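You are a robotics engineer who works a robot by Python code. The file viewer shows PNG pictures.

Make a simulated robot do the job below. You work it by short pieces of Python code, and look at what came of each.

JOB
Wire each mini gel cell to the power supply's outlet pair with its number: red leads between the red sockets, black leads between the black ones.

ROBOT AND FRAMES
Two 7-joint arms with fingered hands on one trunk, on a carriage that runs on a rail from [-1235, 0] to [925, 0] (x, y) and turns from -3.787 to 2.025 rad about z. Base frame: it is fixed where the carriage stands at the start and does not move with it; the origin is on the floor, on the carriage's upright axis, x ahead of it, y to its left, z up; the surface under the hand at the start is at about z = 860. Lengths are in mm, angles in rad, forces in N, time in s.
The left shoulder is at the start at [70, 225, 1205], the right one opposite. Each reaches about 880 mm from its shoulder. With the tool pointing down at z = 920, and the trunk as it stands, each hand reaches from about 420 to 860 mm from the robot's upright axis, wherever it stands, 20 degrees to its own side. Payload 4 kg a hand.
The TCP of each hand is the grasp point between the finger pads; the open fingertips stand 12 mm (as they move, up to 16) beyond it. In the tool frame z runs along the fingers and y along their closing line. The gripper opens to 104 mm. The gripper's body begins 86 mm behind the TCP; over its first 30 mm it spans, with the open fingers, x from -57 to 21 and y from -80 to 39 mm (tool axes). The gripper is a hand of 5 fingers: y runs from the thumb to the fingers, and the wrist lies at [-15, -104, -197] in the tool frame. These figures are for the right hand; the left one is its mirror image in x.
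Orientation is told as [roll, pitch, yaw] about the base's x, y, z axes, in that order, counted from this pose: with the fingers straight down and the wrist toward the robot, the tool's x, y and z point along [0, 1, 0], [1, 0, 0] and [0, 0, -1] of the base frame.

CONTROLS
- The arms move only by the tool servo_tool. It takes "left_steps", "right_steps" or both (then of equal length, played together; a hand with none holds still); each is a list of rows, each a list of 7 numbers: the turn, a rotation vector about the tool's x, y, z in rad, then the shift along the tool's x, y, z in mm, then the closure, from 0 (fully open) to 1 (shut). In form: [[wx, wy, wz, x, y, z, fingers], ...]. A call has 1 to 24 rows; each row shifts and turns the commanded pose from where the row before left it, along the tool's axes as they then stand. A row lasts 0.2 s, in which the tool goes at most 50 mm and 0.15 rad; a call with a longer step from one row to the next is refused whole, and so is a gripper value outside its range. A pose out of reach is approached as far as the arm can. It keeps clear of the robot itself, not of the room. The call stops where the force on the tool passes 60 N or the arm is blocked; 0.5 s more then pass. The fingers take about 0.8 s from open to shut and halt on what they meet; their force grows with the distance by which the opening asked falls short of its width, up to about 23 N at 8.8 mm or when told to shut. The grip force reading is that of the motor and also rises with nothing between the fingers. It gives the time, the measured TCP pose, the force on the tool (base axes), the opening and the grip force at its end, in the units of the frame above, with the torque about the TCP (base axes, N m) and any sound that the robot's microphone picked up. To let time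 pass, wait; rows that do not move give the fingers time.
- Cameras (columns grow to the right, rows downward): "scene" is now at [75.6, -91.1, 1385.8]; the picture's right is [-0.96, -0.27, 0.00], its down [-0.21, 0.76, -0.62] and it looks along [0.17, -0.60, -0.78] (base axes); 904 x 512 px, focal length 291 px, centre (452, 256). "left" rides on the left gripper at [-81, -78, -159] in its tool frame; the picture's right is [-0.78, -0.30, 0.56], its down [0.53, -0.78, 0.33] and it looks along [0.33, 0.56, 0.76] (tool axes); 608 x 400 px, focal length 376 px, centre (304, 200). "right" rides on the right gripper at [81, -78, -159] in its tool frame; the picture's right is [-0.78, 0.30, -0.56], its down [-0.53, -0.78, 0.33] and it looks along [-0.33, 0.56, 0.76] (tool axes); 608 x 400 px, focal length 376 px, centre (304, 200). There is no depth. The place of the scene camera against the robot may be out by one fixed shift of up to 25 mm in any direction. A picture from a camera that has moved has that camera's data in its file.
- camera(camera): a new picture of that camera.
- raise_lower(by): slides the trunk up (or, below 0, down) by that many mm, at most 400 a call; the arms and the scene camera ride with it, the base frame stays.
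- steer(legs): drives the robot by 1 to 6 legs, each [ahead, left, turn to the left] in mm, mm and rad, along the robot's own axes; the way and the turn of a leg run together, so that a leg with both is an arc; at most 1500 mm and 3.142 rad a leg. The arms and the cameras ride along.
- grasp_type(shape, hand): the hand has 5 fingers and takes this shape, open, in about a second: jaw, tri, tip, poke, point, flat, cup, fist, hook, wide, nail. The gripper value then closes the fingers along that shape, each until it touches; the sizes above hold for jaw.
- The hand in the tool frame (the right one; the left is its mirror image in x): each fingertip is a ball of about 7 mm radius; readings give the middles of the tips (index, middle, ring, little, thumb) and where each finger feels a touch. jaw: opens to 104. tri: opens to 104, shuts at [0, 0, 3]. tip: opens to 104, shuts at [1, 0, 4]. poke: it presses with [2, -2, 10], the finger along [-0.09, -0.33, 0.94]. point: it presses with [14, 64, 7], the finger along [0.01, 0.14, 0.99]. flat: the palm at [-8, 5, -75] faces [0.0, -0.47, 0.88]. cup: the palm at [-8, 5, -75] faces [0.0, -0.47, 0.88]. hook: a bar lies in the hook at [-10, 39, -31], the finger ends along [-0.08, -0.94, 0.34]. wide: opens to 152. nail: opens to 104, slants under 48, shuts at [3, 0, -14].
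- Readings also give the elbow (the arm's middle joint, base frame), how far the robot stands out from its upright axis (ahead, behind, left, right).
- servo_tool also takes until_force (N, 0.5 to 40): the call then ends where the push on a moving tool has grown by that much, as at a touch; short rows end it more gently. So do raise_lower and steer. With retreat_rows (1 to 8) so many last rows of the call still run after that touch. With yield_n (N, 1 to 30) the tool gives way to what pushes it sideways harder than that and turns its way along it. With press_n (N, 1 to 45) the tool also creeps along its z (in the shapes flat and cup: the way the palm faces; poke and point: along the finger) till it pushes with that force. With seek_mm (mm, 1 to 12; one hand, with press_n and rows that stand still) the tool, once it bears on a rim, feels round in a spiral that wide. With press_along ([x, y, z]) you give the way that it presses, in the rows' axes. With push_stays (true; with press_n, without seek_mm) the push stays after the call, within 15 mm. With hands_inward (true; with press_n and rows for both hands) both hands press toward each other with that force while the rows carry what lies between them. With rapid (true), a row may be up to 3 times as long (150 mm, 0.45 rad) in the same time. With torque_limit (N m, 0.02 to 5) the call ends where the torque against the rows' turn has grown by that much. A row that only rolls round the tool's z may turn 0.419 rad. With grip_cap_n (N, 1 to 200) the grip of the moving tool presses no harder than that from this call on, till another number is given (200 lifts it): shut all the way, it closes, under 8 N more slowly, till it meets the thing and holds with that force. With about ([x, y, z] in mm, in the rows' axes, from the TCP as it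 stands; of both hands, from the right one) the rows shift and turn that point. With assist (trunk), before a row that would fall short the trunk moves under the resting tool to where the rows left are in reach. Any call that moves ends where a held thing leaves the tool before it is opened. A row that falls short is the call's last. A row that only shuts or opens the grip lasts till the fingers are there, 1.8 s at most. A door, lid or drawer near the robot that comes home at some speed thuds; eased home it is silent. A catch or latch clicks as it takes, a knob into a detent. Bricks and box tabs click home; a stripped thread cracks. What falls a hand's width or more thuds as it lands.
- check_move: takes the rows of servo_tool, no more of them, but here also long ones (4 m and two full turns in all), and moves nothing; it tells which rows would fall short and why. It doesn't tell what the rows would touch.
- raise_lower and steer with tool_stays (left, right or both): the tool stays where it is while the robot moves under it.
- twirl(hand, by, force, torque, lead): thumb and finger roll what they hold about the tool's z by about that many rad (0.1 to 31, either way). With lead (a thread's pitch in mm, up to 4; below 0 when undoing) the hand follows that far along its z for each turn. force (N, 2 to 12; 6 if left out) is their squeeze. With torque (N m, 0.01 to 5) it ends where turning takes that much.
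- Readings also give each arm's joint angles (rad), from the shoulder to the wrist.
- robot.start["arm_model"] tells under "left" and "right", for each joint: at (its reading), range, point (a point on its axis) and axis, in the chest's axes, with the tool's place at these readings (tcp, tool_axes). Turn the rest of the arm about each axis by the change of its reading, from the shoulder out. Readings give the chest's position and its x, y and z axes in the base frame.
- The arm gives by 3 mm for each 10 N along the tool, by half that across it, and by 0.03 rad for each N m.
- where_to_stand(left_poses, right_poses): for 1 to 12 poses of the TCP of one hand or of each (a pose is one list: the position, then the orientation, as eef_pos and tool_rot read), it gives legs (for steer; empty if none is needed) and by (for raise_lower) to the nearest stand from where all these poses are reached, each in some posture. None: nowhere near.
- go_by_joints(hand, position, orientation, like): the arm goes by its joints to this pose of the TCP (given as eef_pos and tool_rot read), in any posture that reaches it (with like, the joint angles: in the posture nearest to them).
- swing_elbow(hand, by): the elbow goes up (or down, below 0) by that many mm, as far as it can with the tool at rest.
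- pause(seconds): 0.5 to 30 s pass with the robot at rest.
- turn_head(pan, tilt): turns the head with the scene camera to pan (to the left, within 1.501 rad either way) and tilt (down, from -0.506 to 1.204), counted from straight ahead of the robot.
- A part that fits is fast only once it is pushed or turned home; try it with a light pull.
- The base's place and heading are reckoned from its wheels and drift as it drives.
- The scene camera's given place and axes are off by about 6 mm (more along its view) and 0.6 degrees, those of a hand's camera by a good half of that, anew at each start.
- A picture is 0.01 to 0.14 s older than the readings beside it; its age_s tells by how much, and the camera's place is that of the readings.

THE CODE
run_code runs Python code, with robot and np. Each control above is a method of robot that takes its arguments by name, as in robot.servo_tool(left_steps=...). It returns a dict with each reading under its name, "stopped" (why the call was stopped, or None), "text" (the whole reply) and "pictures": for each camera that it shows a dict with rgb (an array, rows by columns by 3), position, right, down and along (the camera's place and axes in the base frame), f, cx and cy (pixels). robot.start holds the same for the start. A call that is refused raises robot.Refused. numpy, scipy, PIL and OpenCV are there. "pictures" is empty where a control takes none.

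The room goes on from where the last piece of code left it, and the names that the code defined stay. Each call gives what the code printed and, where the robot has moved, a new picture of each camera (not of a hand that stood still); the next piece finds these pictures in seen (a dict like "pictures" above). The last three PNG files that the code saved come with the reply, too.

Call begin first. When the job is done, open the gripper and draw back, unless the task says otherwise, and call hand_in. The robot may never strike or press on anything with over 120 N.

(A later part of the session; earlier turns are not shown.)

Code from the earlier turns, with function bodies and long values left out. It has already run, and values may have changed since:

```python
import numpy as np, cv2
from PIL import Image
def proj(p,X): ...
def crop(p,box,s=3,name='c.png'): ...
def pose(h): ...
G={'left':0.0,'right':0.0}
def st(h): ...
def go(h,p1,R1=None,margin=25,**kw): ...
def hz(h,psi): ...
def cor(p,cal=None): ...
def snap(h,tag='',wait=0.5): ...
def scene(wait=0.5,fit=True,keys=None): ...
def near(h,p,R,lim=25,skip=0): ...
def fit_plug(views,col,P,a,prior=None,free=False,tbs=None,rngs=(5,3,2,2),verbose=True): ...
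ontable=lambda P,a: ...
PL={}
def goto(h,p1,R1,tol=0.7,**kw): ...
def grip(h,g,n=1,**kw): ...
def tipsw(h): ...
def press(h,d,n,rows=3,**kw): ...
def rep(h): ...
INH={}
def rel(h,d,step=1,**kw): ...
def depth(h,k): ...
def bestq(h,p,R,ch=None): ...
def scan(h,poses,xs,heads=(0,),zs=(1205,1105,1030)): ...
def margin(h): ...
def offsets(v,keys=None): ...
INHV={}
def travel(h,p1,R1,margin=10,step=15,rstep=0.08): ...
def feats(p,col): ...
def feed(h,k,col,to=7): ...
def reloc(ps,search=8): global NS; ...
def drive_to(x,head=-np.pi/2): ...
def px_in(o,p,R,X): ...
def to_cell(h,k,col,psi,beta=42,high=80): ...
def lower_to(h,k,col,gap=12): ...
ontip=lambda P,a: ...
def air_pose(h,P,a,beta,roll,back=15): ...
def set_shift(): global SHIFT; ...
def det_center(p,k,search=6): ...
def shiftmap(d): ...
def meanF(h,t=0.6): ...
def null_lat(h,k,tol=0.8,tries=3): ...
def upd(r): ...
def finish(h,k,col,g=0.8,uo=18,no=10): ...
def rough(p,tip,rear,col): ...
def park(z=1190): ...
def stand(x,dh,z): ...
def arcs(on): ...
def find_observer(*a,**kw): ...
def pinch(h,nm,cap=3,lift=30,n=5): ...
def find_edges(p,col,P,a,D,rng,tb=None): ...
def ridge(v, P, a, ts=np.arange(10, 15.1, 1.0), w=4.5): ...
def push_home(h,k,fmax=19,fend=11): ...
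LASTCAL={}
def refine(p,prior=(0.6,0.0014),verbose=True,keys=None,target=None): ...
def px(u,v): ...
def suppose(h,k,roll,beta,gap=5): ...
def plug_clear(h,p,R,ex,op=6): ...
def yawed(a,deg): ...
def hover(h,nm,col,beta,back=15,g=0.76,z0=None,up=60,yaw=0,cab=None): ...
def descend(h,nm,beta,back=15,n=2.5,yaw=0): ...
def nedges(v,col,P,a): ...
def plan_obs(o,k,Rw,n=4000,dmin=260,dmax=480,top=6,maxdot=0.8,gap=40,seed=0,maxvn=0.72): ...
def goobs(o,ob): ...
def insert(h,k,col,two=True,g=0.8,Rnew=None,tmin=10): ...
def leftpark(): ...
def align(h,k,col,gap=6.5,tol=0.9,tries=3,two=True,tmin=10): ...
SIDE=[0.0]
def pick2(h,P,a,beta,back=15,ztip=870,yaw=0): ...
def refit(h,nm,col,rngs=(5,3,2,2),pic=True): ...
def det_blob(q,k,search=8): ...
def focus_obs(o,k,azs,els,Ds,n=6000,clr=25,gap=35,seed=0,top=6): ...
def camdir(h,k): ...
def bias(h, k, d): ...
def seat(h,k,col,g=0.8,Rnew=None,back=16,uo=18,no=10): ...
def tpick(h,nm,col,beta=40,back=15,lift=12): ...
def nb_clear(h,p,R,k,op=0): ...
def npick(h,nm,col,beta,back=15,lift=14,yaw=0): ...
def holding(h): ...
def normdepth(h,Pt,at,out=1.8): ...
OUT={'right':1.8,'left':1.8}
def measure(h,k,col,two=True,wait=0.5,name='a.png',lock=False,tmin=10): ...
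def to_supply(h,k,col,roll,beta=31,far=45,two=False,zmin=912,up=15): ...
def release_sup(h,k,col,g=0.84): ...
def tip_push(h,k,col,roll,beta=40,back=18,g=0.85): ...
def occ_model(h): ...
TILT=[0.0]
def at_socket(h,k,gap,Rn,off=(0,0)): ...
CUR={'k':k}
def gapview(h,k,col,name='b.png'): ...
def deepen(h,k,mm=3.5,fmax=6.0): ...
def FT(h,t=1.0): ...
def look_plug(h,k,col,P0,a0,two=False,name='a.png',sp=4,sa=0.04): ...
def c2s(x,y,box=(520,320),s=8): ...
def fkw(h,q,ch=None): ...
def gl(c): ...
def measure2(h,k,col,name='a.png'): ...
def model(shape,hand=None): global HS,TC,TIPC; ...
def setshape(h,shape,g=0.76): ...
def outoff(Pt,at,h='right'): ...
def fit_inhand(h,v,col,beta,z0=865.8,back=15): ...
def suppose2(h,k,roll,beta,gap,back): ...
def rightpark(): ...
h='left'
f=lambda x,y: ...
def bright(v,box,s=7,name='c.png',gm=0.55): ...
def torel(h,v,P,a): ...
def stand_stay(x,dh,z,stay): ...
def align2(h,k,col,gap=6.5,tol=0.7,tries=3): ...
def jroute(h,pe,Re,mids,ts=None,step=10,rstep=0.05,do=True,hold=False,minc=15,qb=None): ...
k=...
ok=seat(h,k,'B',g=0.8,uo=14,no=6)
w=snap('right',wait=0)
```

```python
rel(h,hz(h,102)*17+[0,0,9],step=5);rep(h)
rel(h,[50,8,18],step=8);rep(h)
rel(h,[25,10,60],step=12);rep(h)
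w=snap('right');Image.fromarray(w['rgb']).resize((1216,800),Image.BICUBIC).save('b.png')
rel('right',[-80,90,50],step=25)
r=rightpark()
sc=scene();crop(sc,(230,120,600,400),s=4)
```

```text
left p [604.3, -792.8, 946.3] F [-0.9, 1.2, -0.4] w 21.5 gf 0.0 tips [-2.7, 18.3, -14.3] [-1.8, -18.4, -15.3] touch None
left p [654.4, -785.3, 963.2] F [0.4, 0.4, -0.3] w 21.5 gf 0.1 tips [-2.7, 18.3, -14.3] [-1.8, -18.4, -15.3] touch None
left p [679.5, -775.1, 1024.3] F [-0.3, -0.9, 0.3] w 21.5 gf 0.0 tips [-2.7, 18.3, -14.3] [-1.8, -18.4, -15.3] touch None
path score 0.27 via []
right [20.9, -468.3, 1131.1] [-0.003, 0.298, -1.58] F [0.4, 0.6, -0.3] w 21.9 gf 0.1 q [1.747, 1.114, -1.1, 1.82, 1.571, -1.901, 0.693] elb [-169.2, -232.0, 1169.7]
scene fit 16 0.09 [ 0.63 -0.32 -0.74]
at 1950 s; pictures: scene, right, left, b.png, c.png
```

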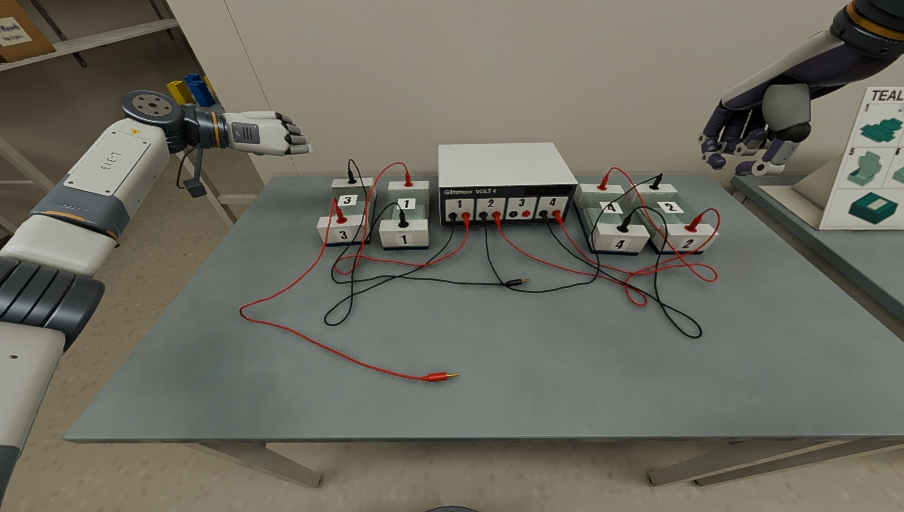

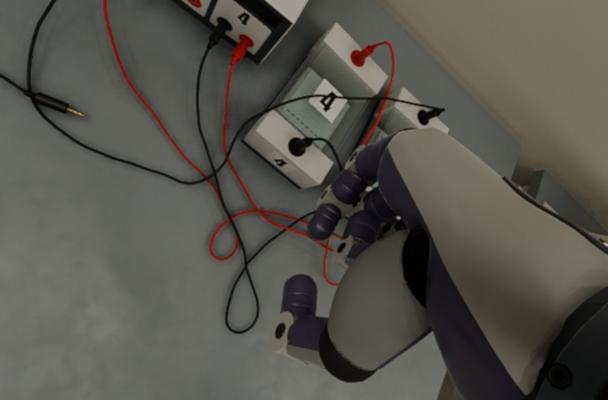

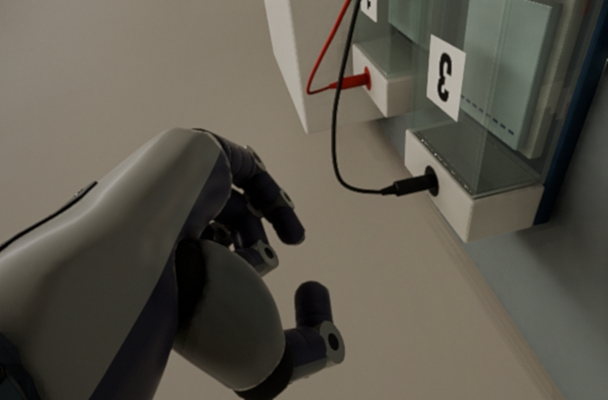

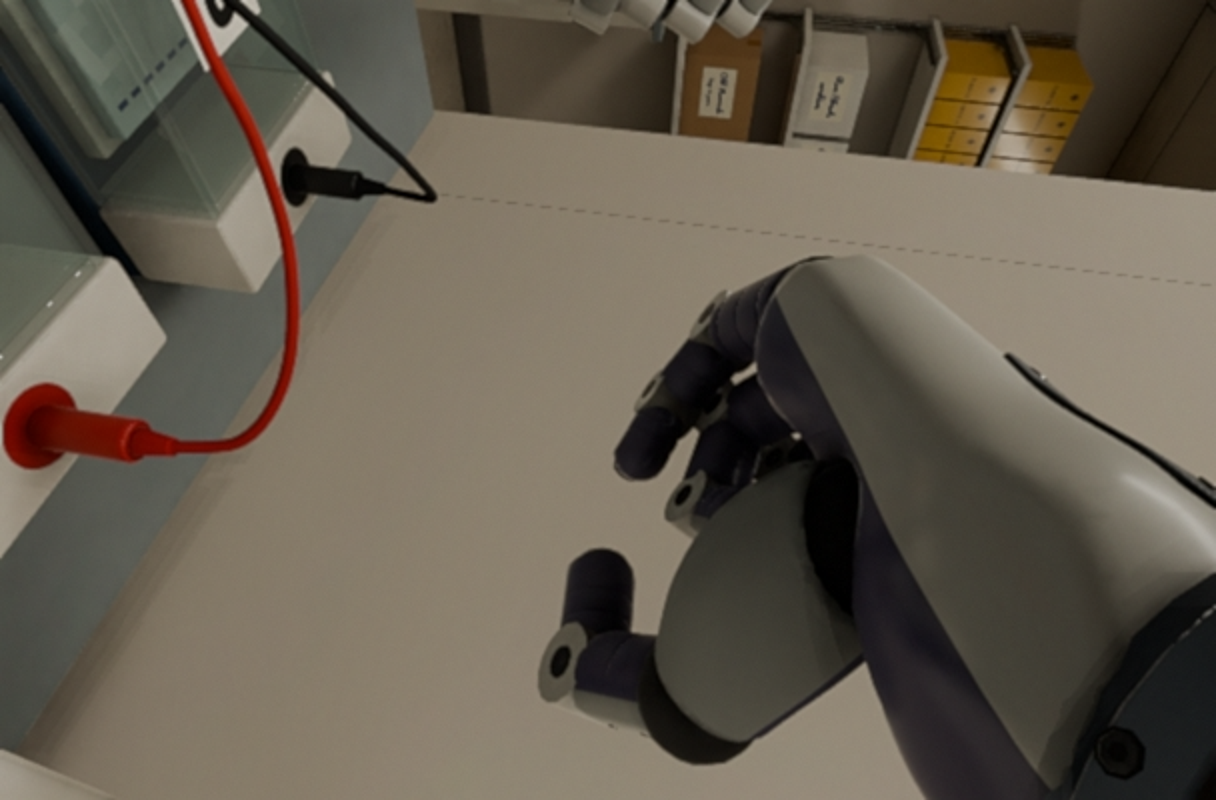

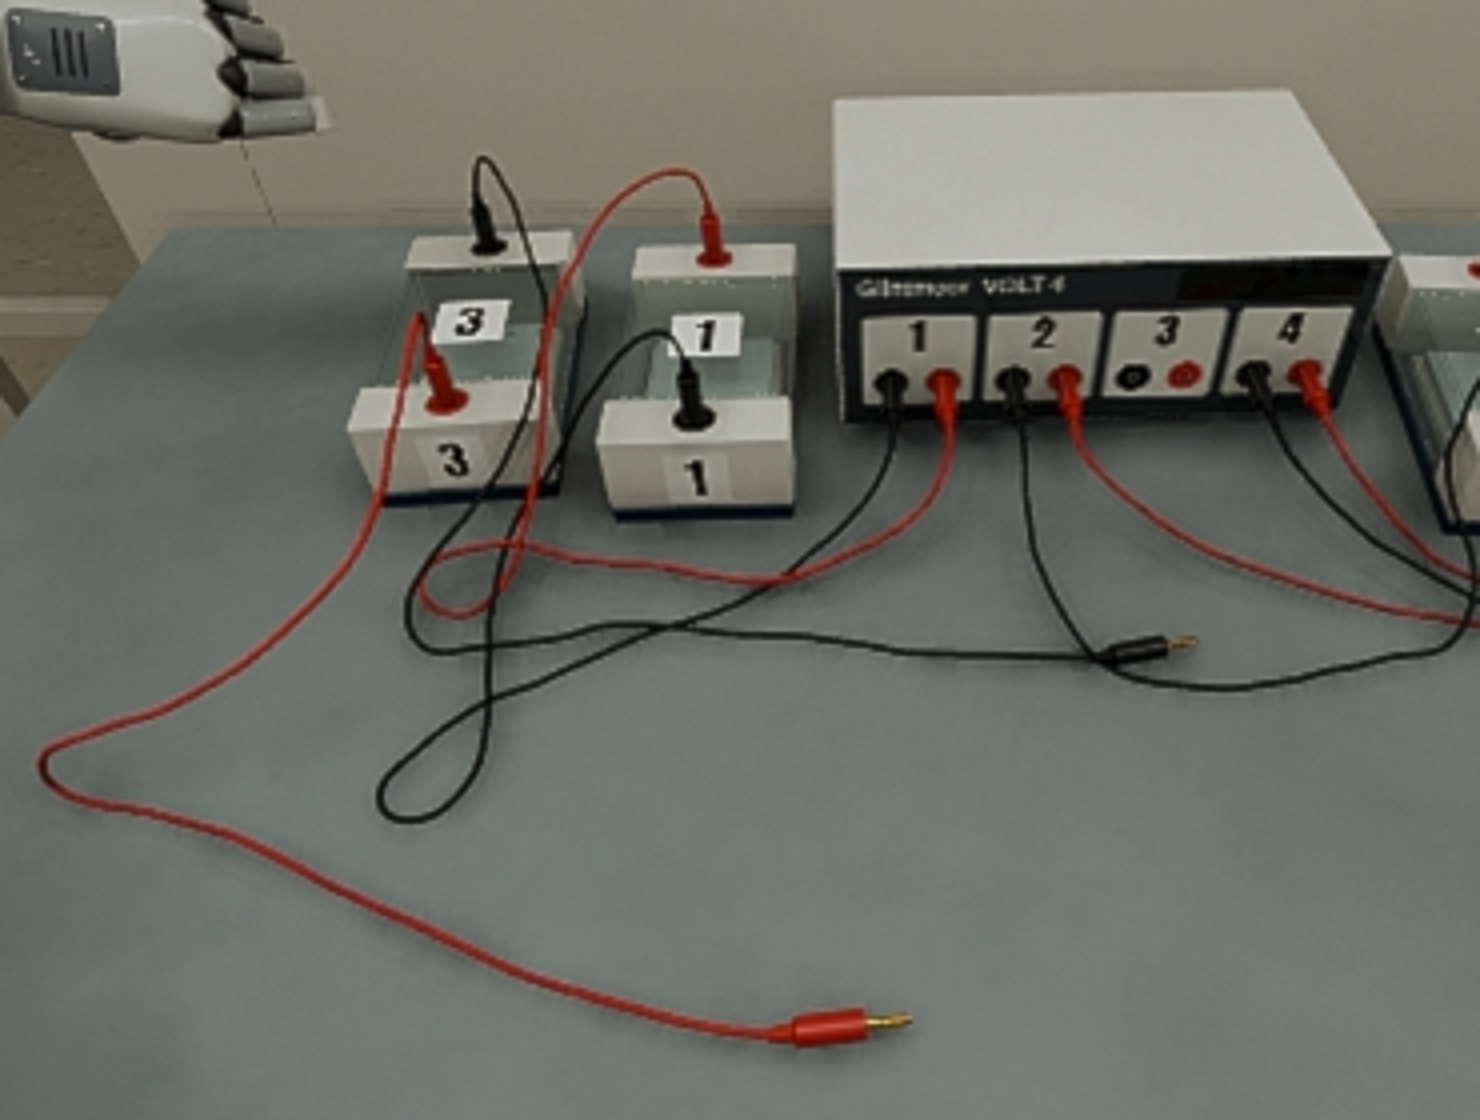

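```python
box=(230,120);f=lambda x,y:(box[0]+x/4,box[1]+y/4)
PL.pop('b_near',None)
PL['b_far']=rough(sc,f(1197,640),f(1118,653),'B');PL['r_far']=rough(sc,f(912,1020),f(793,1030),'R')
model('nail','left')
poses=[pick2(h,*PL[n],30,22.5,870) for n in ('b_far','r_far')]+[pick2(h,np.array([230,-455,865.8]),np.array([-.87,-.49,0]),30,22.5,870),suppose2(h,'S3B',-7,30,10,22.5),suppose2(h,'S3R',-16,30,10,22.5),suppose2(h,'S3R',-10,40,0,19)]
scan(h,poses,xs=(-150,-100,-50,0),heads=(0,0.15,0.3),zs=(1205,1160))
```

```text
plug [ 214.32 -528.29  865.8 ] [-0.98 -0.22 -0.  ] edges 42 / 43 med 0.12 px 
plug [ 360.81 -342.55  865.79] [-0.99 -0.1  -0.  ] edges 43 / 43 med 0.26 px 
   z 1205 dh 0 [' 0.71 -1.00 -1.00  0.38  0.36  0.33', ' 0.58  0.57 -1.00  0.41  0.32  0.33', ' 0.36  0.50 -1.00  0.37  0.33  0.37', ' 0.23  0.37 -1.00  0.33  0.30  0.34']
   z 1205 dh 0.15 [' 0.70 -1.00  0.18  0.41  0.39  0.37', ' 0.70 -1.00  0.06  0.45  0.38  0.37', ' 0.48 -1.00  0.01  0.42  0.34  0.41', ' 0.34  0.39 -1.00  0.40  0.30  0.40']
   z 1205 dh 0.3 [' 0.61 -1.00  0.33  0.44  0.41  0.33', ' 0.80 -1.00  0.19  0.47  0.35  0.36', ' 0.59 -1.00  0.09  0.39  0.23  0.30', ' 0.44  0.41  0.02  0.27  0.10  0.18']
   z 1160 dh 0 [' 0.67 -1.00  0.30  0.42  0.31  0.37', ' 0.57 -1.00  0.12  0.36  0.32  0.37', ' 0.49 -1.00  0.03  0.32  0.29  0.33', ' 0.37  0.29  0.01  0.35  0.26  0.31']
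   z 1160 dh 0.15 [' 0.69 -1.00  0.37  0.46  0.39  0.34', ' 0.67 -1.00  0.23  0.42  0.34  0.41', ' 0.59 -1.00  0.13  0.39  0.34  0.40', ' 0.45  0.30  0.07  0.35  0.31  0.37']
   z 1160 dh 0.3 [' 0.62 -1.00  0.46  0.48  0.45  0.37', ' 0.79 -1.00  0.32  0.50  0.39  0.40', ' 0.68 -1.00  0.21  0.42  0.27  0.33', ' 0.53  0.39  0.14  0.30  0.14  0.21']
at 1950 s; pictures: none, as the robot has not moved
```

```python
pa,Ra=pick2(h,np.array([610,-520,865.8]),np.array([-.8,-.6,0]),30,15,870);pa[2]=1090
w=jroute(h,pa,Ra,[(680,-700,1090),(650,-600,1100)],step=30,rstep=0.12);st(h)
if w is not None:
    stand(-10,0.15,1190);LASTCAL.clear();st(h);st('right')
    pa,Ra=pick2(h,*PL['b_far'],30,22.5,870)
    arcs(True)
    try:r=travel(h,pa+[65,25,50],Ra,margin=15,step=30,rstep=0.12)
    finally:arcs(False)
    v1=snap(h);print(offsets(cor(v1)));reloc([v1]);v=refine(v1)
    PL['b_far']=fit_plug([v],'B',*PL['b_far'],ontable,rngs=(5,3,2,2))
    c=proj(v,PL['b_far'][0]-PL['b_far'][1]*15);bright(v,(int(c[0]-80),int(c[1]-70),int(c[0]+80),int(c[1]+70)));st(h)
```

```text
qa [ 1.27  0.72 -0.81  0.83 -1.1   1.15  0.87] qb [ 1.93  1.28 -1.54  2.24 -1.95  1.38 -1.33] worst 0.27 clear 48 [{}, {}, {}]
every row is in reach
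left [617.6, -514.6, 1090.5] [-0.525, 0.001, -0.929] F [0.0, -0.1, -0.4] w 21.5 gf 0.1 q [1.456, 1.225, -0.995, 2.238, -2.004, 1.534, -1.396] elb [890.6, -203.6, 1128.3]
drive None [-14.3, -0.3, -1.42]
trunk None [-12.9, -0.2, 1190.5]
left [326.4, -467.7, 1091.3] [-0.528, 0.003, -0.777] F [0.0, 0.4, 0.3] w 21.5 gf 0.0 q [1.325, 1.279, -1.061, 2.297, -2.135, 1.407, -1.333] elb [555.7, -99.1, 1169.9]
right [-268.9, -514.5, 1131.8] [-0.005, 0.299, -1.427] F [0.0, 0.0, -0.2] w 21.9 gf 0.1 q [1.63, 1.185, -1.133, 1.923, 1.524, -1.772, 0.71] elb [-509.1, -287.9, 1207.4]
path score 0.28 via []
{'S3B': [-0.2, 0.2], 'S3R': [0.0, 0.3]}
reloc 2 [-0.3  -0.45  3.61] rms 0.03
reloc 2 [0.   0.07 1.63] rms 0.02
view 382 ['S3B', 'S3R'] d [-0.01 -0.05 -0.09  0.15  0.05 -0.02] 0.03
plug [ 213.67 -528.65  865.86] [-0.98 -0.22 -0.  ] edges 42 / 43 med 0.17 px 
left [294.1, -500.4, 904.3] [-0.524, 0.001, -1.349] F [0.3, 0.3, 0.3] w 21.5 gf 0.0 q [0.986, 1.218, -1.267, 1.988, -2.145, 0.654, -1.969] elb [547.7, -102.6, 1120.5]
at 1968 s; pictures: scene, right, left, c.png
```

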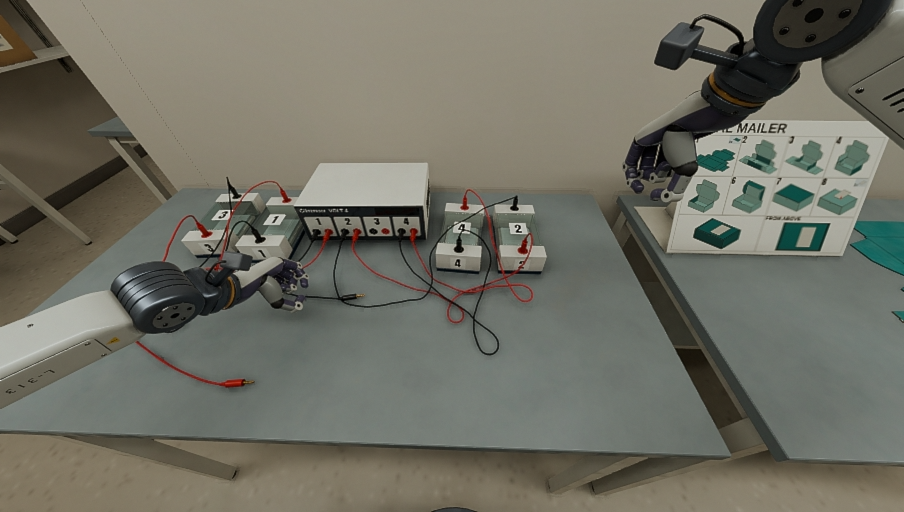

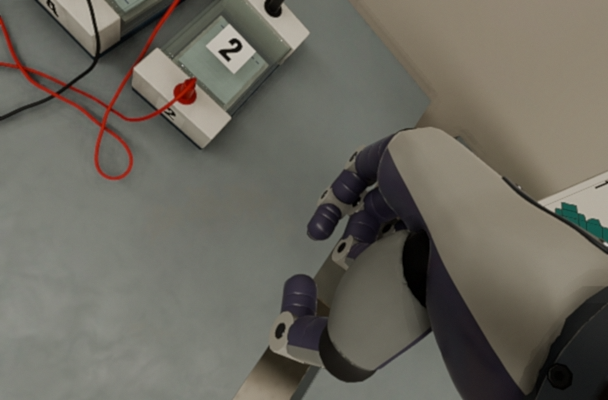

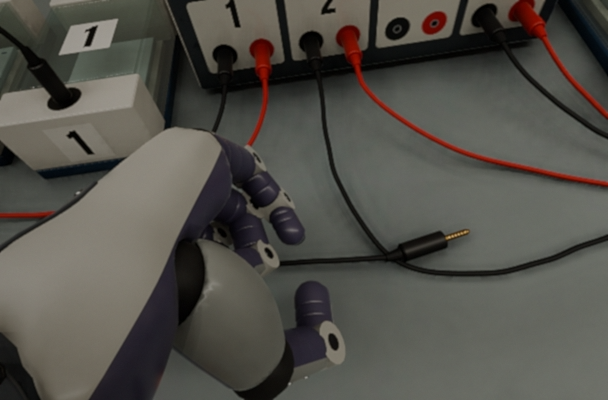

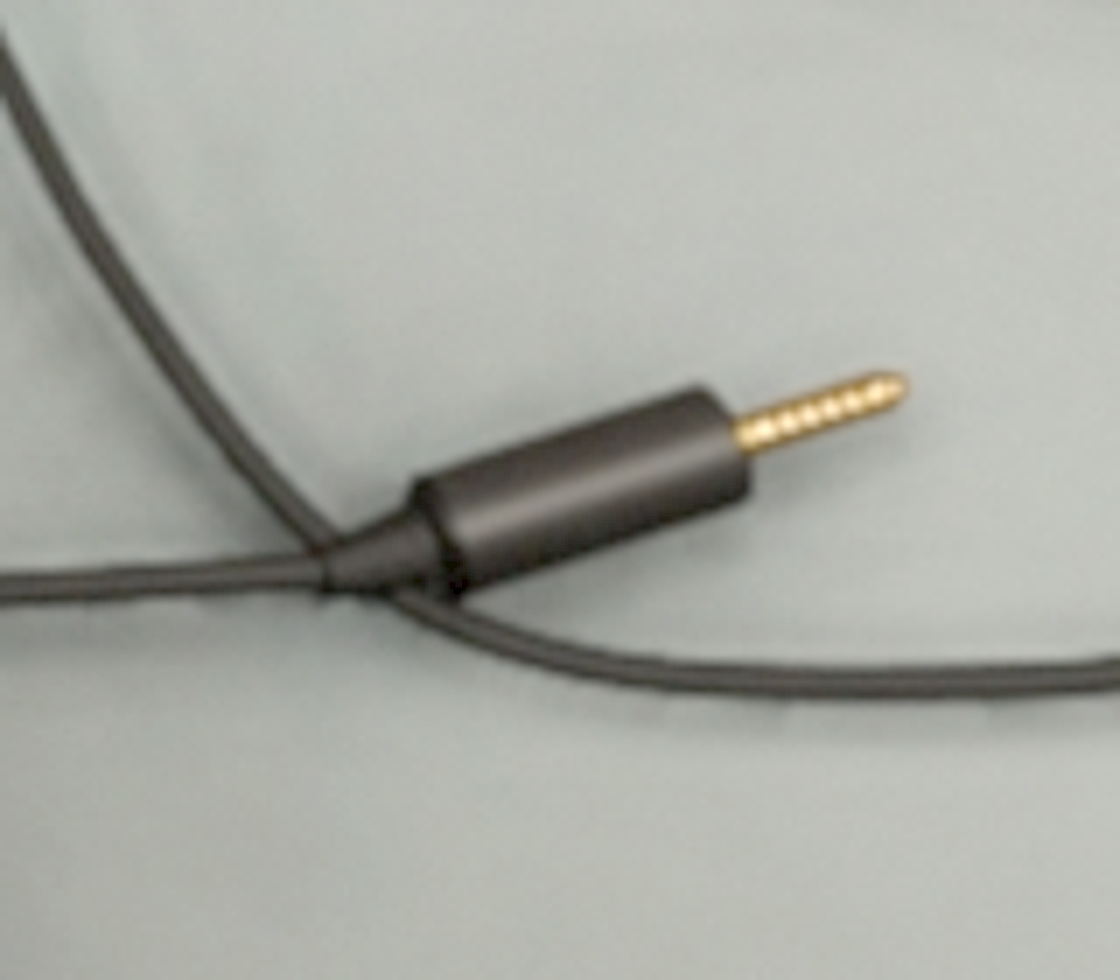

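```python
SIDE[0]=0
v=hover(h,'b_far','B',24,back=4,g=0.83,up=35)
PL['b_far']=torel(h,v,*PL['b_far']);P,a=PL['b_far']
descend(h,'b_far',24,back=4,n=2);print([t.round(1) for t in tipsw(h)])
G[h]=1.0;press(h,[0,0,-1],1.5,rows=5,grip_cap_n=4);rep(h)
if holding(h):
    d=a*33+np.array([0,-5,0]);rel(h,[0,0,3],step=1.5);rel(h,d,step=4);rep(h)
    rel(h,[0,0,-2.5],step=1.5);grip(h,0.82);rel(h,[0,0,22],step=6)
    PL['b_far']=(P+d,a)
    pa,Ra=pick2(h,*PL['b_far'],30,22.5,870);goto(h,pa+[0,0,22],Ra,margin=2,step=6,rstep=0.08)
    v=refit(h,'b_far','B',rngs=(8,5,3,2,2));print(margin(h))
```

```text
clear {'table': (4, 7)} {}
path score 0.36 via []
view 383 ['S3B', 'S3R'] d [-0.65 -0.27 -0.16  0.49 -0.72 -0.66] 0.05
plug [ 213.82 -528.43  865.86] [-0.98 -0.22 -0.  ] edges 26 / 43 med 0.42 px 
margin (np.float64(0.43), 5, np.float64(0.901))
view-vs-reading [-0.5 -0.5 -0.4]
left p [214.5, -528.1, 855.2] F [0.6, 1.0, 3.2] w 17.2 gf 0.1 tips [-2.6, 16.0, -13.9] [-3.4, -17.6, -15.4] touch [None, [13.7, 0.5, -23.8], None, None, None]
want [ 214.63 -528.05  856.15]
[array([ 221.2, -543.1,  868.9]), array([ 213.8, -510.3,  870.7])]
left p [213.1, -527.3, 855.0] F [-0.6, -0.9, 1.6] w 6.3 gf 3.7 tips [-3.5, 9.1, -14.0] [-2.9, -13.1, -15.3] touch [[-3.0, 3.7, -13.1], None, None, None, [-1.7, -7.1, -12.5]]
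left p [182.1, -540.0, 855.7] F [-0.5, 0.0, 0.2] w 6.2 gf 4.4 tips [-3.5, 9.1, -14.0] [-2.9, -13.1, -15.3] touch [[-3.4, 3.1, -12.6], None, None, None, [-2.3, -6.5, -13.2]]
view 384 ['S3B', 'S3R'] d [ 0.84 -0.2  -0.26  0.45  1.17  0.22] 0.06
plug [ 182.75 -540.93  865.79] [-0.91 -0.42  0.  ] edges 8 / 43 med 0.27 px 
(np.float64(0.44), 5, np.float64(0.81))
at 1990 s; pictures: scene, left, h.png
```

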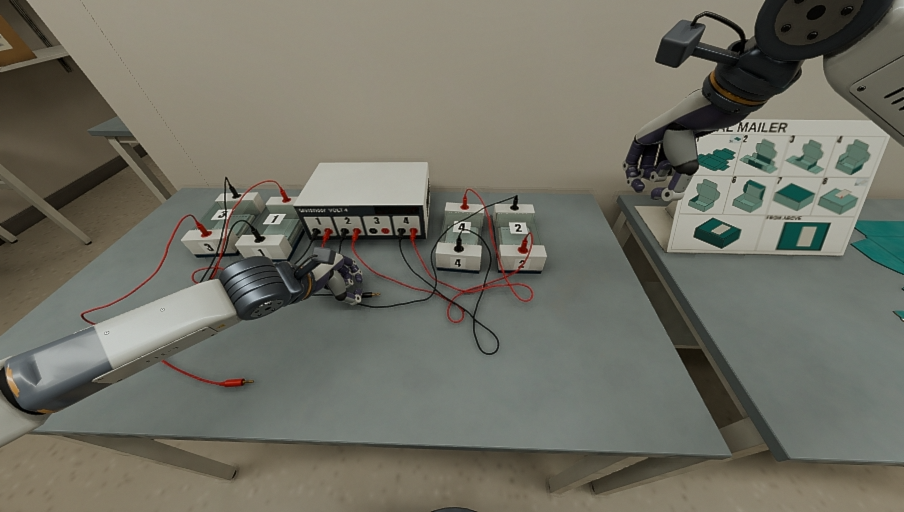

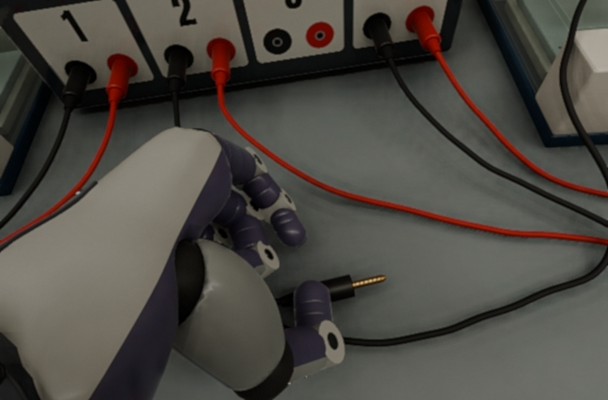

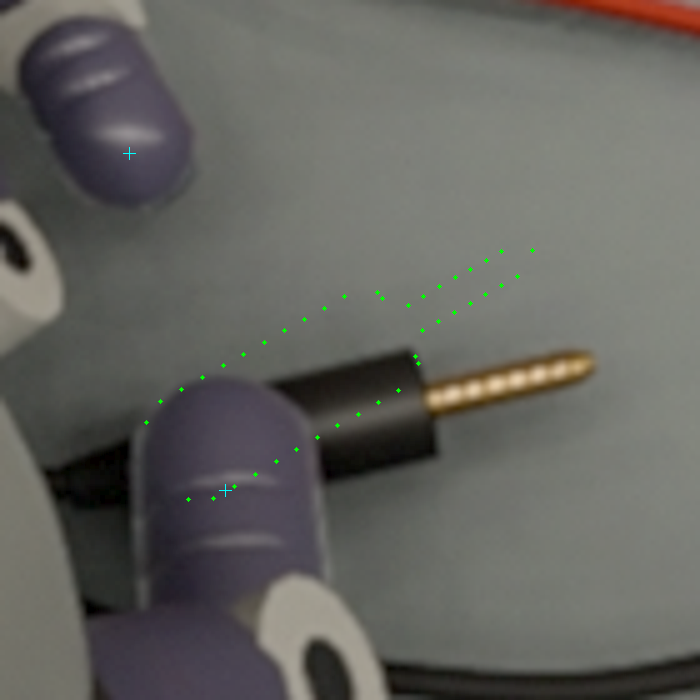

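```python
PL['b_far']=rough(v,(386,278),(300,298),'B')
p,R=pose(h);go(h,p+[45,10,5],margin=2,step=12)
v=refit(h,'b_far','B',rngs=(5,3,2,2))
c=proj(v,PL['b_far'][0]-PL['b_far'][1]*15);bright(v,(int(c[0]-80),int(c[1]-70),int(c[0]+80),int(c[1]+70)))
```

```text
plug [ 180.43 -532.78  865.87] [-0.99 -0.12  0.  ] edges 32 / 43 med 0.39 px 
view 385 ['S3B', 'S3R'] d [ 0.33 -0.16 -0.09  0.31  0.6  -0.09] 0.05
plug [ 180.51 -532.26  865.9 ] [-0.99 -0.13  0.  ] edges 43 / 43 med 0.28 px
at 1992 s; pictures: scene, left, h.png, c.png
```

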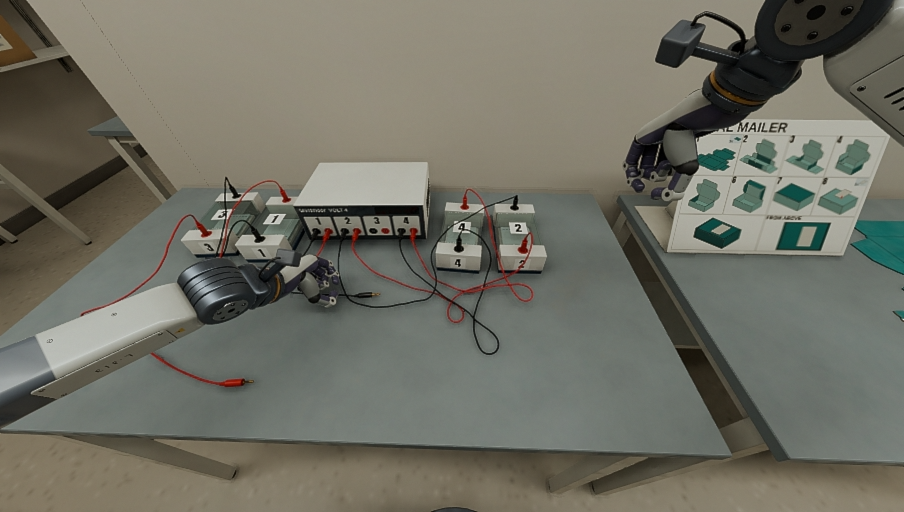

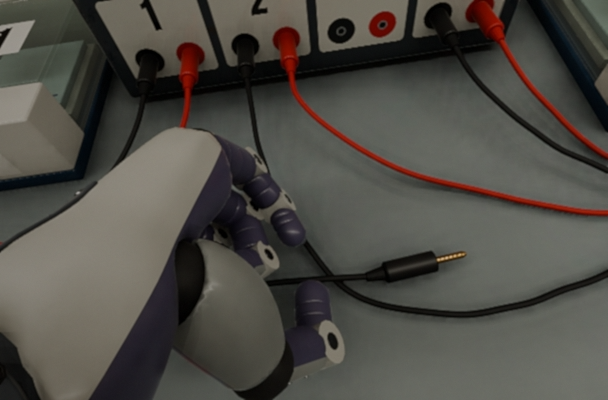

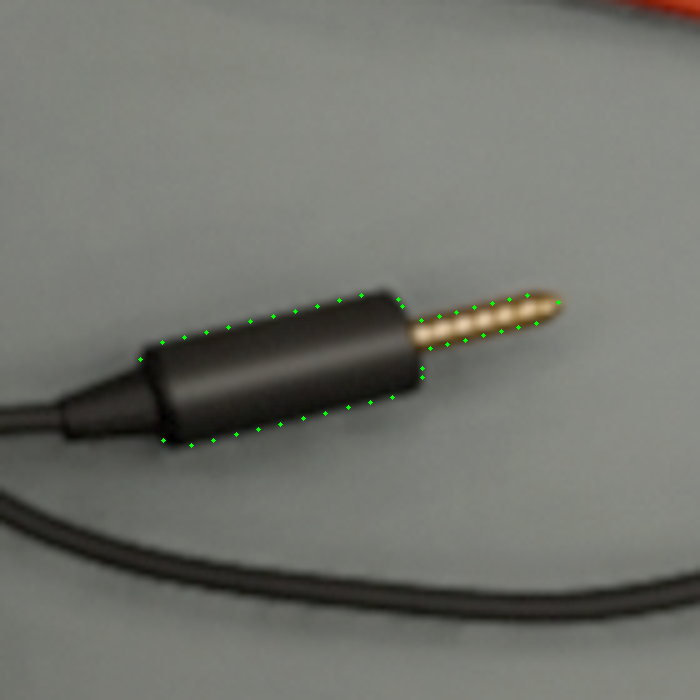

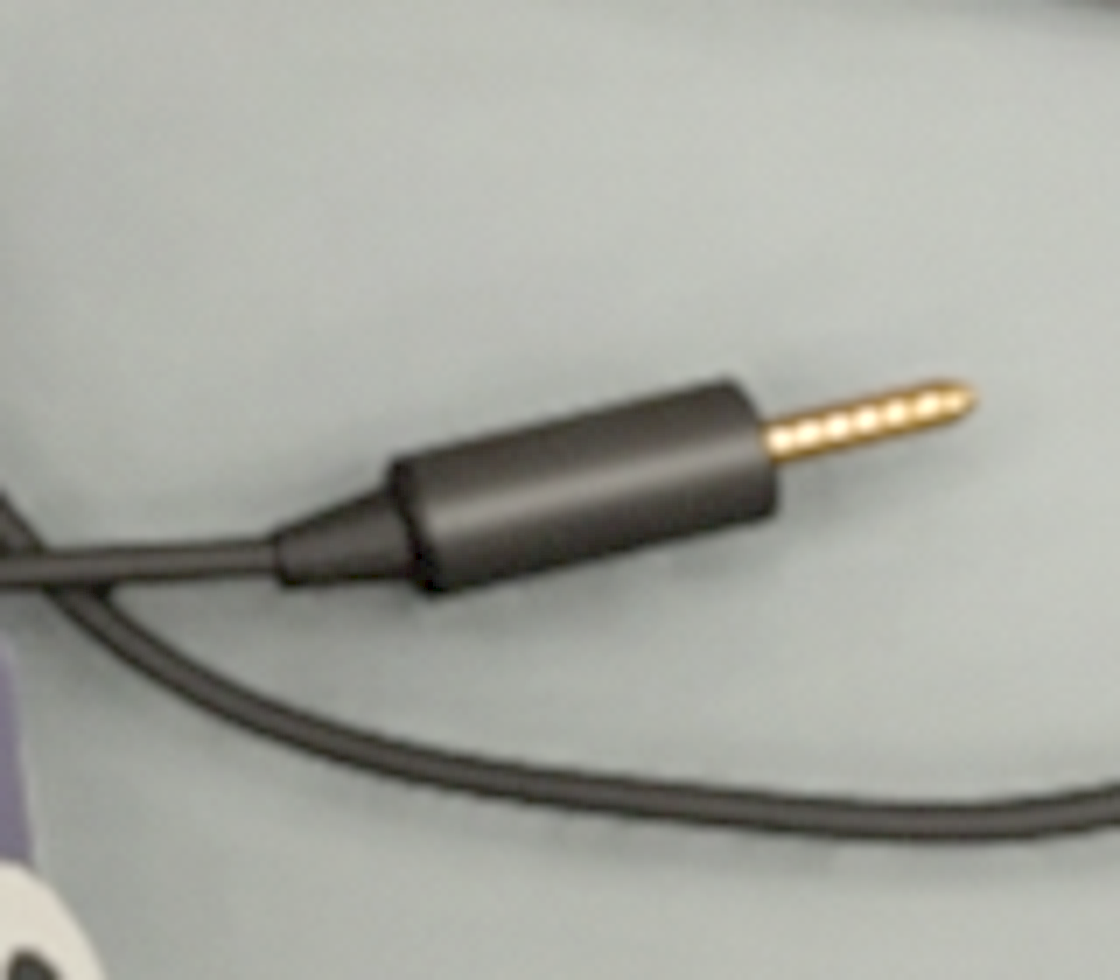

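```python
for roll in (-20,-14,-10,-7):
    for back in (16,18):
        x=suppose2(h,'S3B',roll,30,0,back);print(roll,back,nb_clear(h,*x,'S3B',0),nb_clear(h,*suppose2(h,'S3B',roll,30,11,back),'S3B',7),near(h,*x,lim=15,skip=2),round(bestq(h,*x)[0],2))
SIDE[0]=-0.5
v=hover(h,'b_far','B',30,back=17,g=0.84,up=26)
```

```text
-20 16 {'S2R': (11.5, 2), 'S4B': (14.2, 9)} {'S2R': (8.2, 2)} {'supply': (8, 2), 'plugS2R': (11, 2), 'plugC4B': (14, 28), 'plugS4B': (14, 9)} 0.32
-20 18 {'S2R': (11.5, 2), 'S4B': (15.0, 9)} {'S2R': (8.4, 2)} {'supply': (10, 2), 'plugS2R': (11, 2), 'plugS4B': (14, 9)} 0.31
-14 16 {'S2R': (9.5, 2)} {'S2R': (5.6, 2)} {'supply': (8, 2), 'plugS2R': (9, 2)} 0.36
-14 18 {'S2R': (9.6, 2)} {'S2R': (5.9, 2)} {'supply': (10, 2), 'plugS2R': (9, 2)} 0.35
-10 16 {'S2R': (8.3, 2)} {'S2R': (4.0, 2)} {'supply': (8, 2), 'plugS2R': (8, 2)} 0.39
-10 18 {'S2R': (8.4, 2)} {'S2R': (4.3, 2)} {'supply': (10, 2), 'plugS2R': (8, 2)} 0.38
-7 16 {'S2R': (6.9, 13)} {'S2R': (2.9, 2)} {'supply': (8, 2), 'plugS2R': (6, 13)} 0.41
-7 18 {'S2R': (7.0, 26)} {'S2R': (3.2, 2)} {'supply': (10, 2), 'plugS2R': (6, 13)} 0.4
clear {'table': (4, 7)} {}
path score 0.36 via []
view 386 ['S3B', 'S3R'] d [ 0.16  0.35  0.16 -0.55  0.4  -0.32] 0.07
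plug [ 180.65 -532.29  865.9 ] [-0.99 -0.13  0.  ] edges 31 / 43 med 0.28 px 
margin (np.float64(0.54), 5, np.float64(0.759))
at 1996 s; pictures: scene, left, h.png
```

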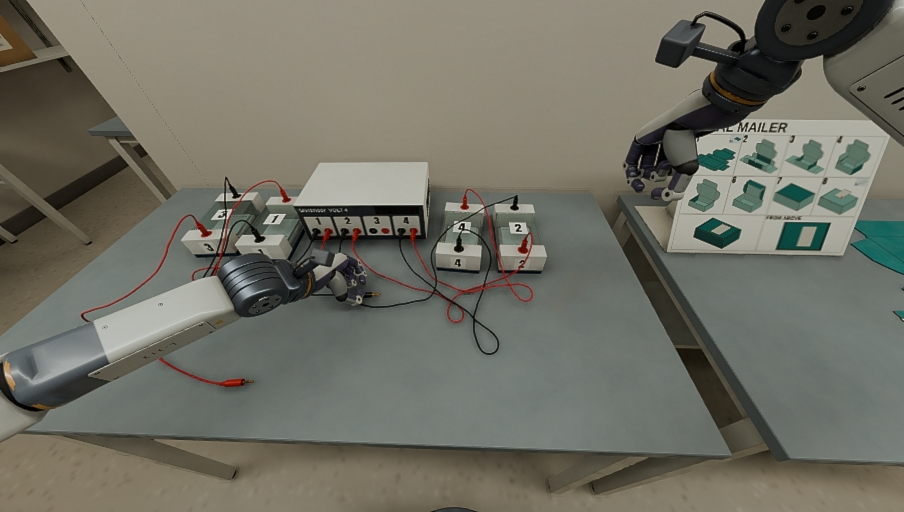

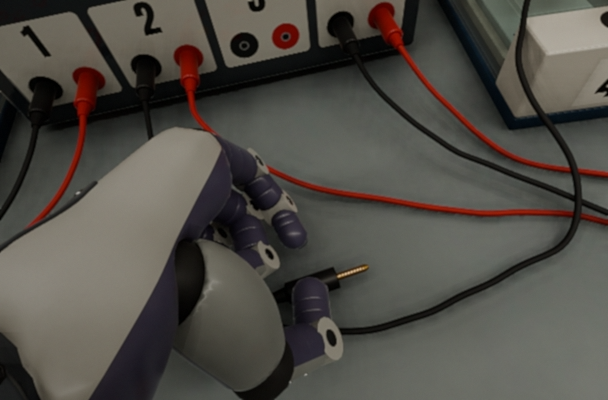

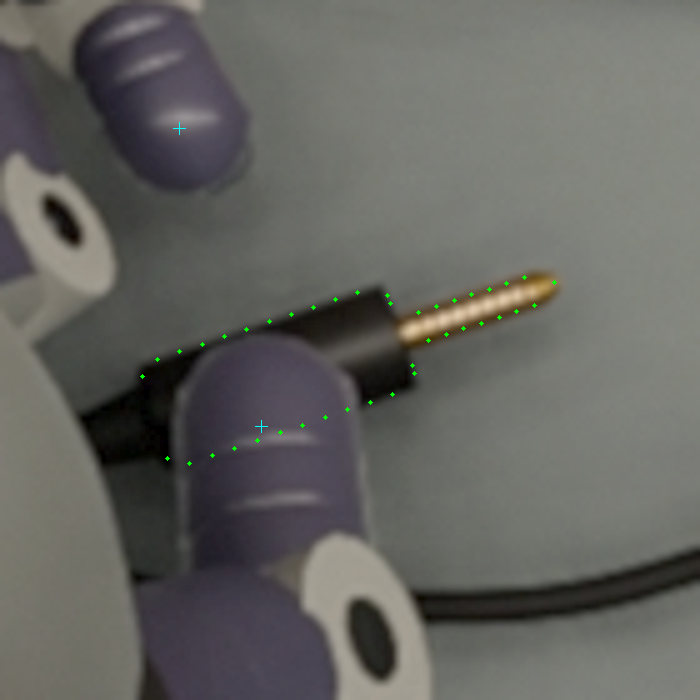

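```python
PL['b_far']=torel(h,v,*PL['b_far'])
ok=npick(h,'b_far','B',30,back=17.5);print(ok)
if ok:
    INHV[h]=normdepth(h,*INHV[h],2.3);INH[h]=INHV[h]
    rel(h,[0,0,15],step=8);rep(h)
```

```text
view-vs-reading [0.4 0.8 1.1]
left p [192.2, -531.4, 854.5] F [1.0, 0.5, 3.2] w 17.2 gf 0.0 tips [-2.5, 16.1, -13.7] [-3.5, -15.4, -14.9] touch [[2.0, 18.5, -8.0], None, None, None, None]
want [ 192.67 -532.21  856.65]
tips z [867.6, 869.2]
left p [192.1, -531.3, 854.4] F [0.6, 0.0, 4.1] w 6.7 gf 5.2 tips [-4.0, 9.3, -14.3] [-2.7, -13.1, -15.1] touch [[-3.3, 5.3, -13.1], None, None, None, [-1.8, -6.7, -13.1]]
(no landmarks in left view, last correction kept)
edges 31
in hand [-16.04  -1.25  -4.53] [-0.86 -0.    0.5 ] out 1.5 back 16.1
left p [192.3, -531.0, 865.6] F [0.0, 0.0, -1.2] w 5.7 gf 4.0 tips [-2.8, 8.9, -12.8] [-1.7, -13.2, -14.5] touch [[-2.5, 4.2, -12.9], None, None, None, [-0.6, -6.5, -12.7]]
True
left p [193.1, -529.9, 882.4] F [0.1, -0.5, -0.4] w 5.7 gf 3.5 tips [-2.8, 8.9, -12.8] [-1.7, -13.2, -14.5] touch [[-3.3, 4.5, -12.4], None, None, None, [-0.6, -6.6, -12.2]]
at 2005 s; pictures: scene, left, p.png
```

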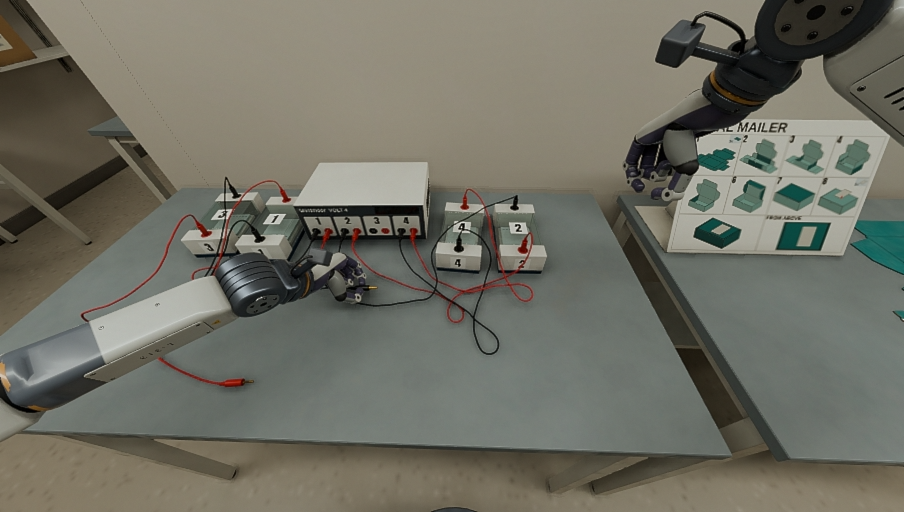

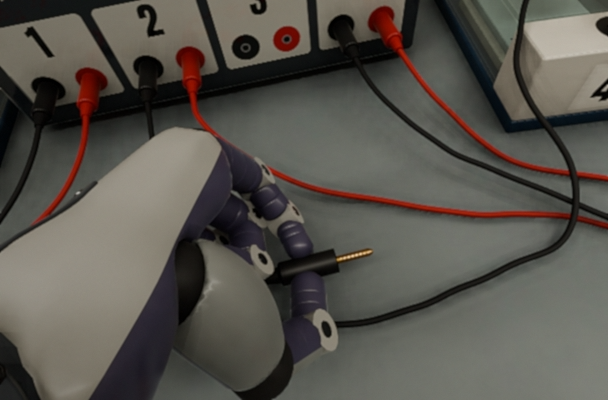

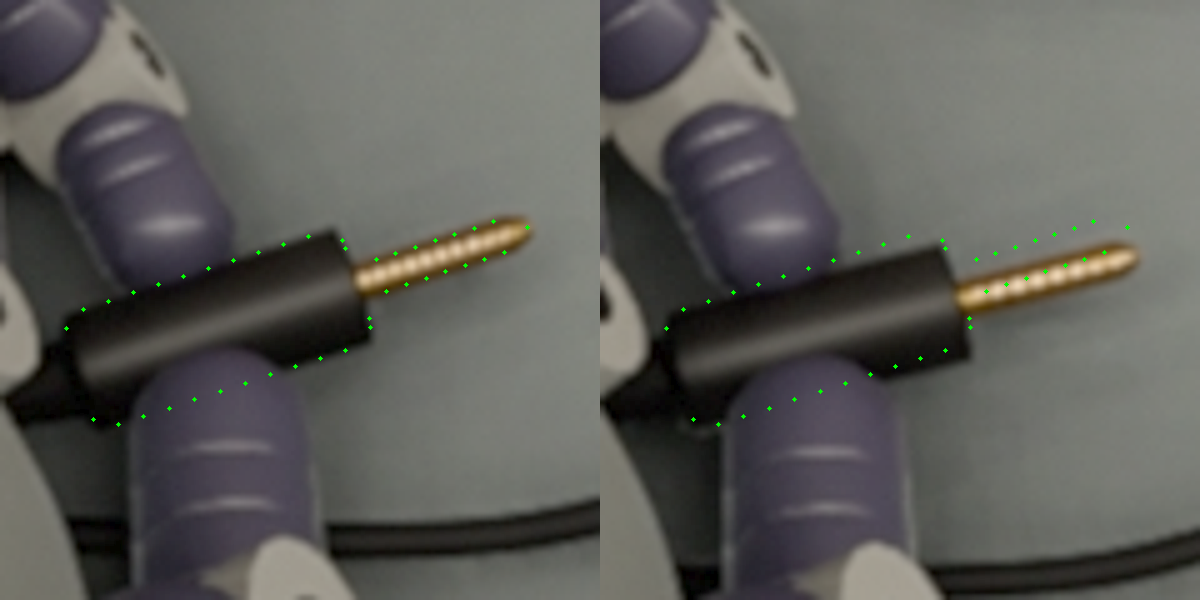

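```python
k='S3B';CUR.clear();CUR['k']=k;TILT[0]=0;OUT[h]=2.2
Pt,at=INHV[h];at=at+[0,-0.08,0];at/=np.linalg.norm(at);INHV[h]=(Pt+[0,-1.6,0],at);INH[h]=INHV[h]
ok=to_supply(h,k,'B',-12,beta=30,up=15);print(ok)
```

```text
path score 0.23 via [(array([ 226.09, -599.24,  920.54]), array([-0.07, -0.17, -0.48]))]
left p [209.4, -625.7, 903.1] F [0.0, 0.4, 1.1] w 5.6 gf 4.0 tips [-2.8, 8.9, -12.8] [-1.7, -13.2, -14.5] touch [[-2.6, 4.7, -11.7], None, None, None, [-2.4, -6.5, -11.5]]
plug [ 202.63 -638.2   915.84] [ 0.04 -1.    0.01] edges 33 / 45 med 0.34 px 
in hand [-15.46  -2.99  -4.18] [-0.86 -0.08  0.5 ] | tip off [-1.75 15.41] gap 45.5 tilt deg [0.05 0.69]
{'plugS2R': (13, 2)}
plug [ 205.18 -672.46  900.74] [ 0.04 -1.   -0.  ] edges 33 / 45 med 0.32 px 
in hand [-15.58  -3.03  -4.15] [-0.86 -0.08  0.5 ] | tip off [ 0.02 -0.85] gap 11.1 tilt deg [ 0.03 -0.25]
left [210.4, -659.4, 889.0] [-0.536, -0.213, 0.123] F [0.1, -0.3, 0.1] w 5.6 gf 3.7 q [1.459, 0.106, -1.923, 1.162, -2.36, 1.765, -0.319] elb [287.9, -367.5, 1141.8]
margin (np.float64(0.24), 6, np.float64(1.765))
True
at 2017 s; pictures: scene, left, b.png, a.png
```

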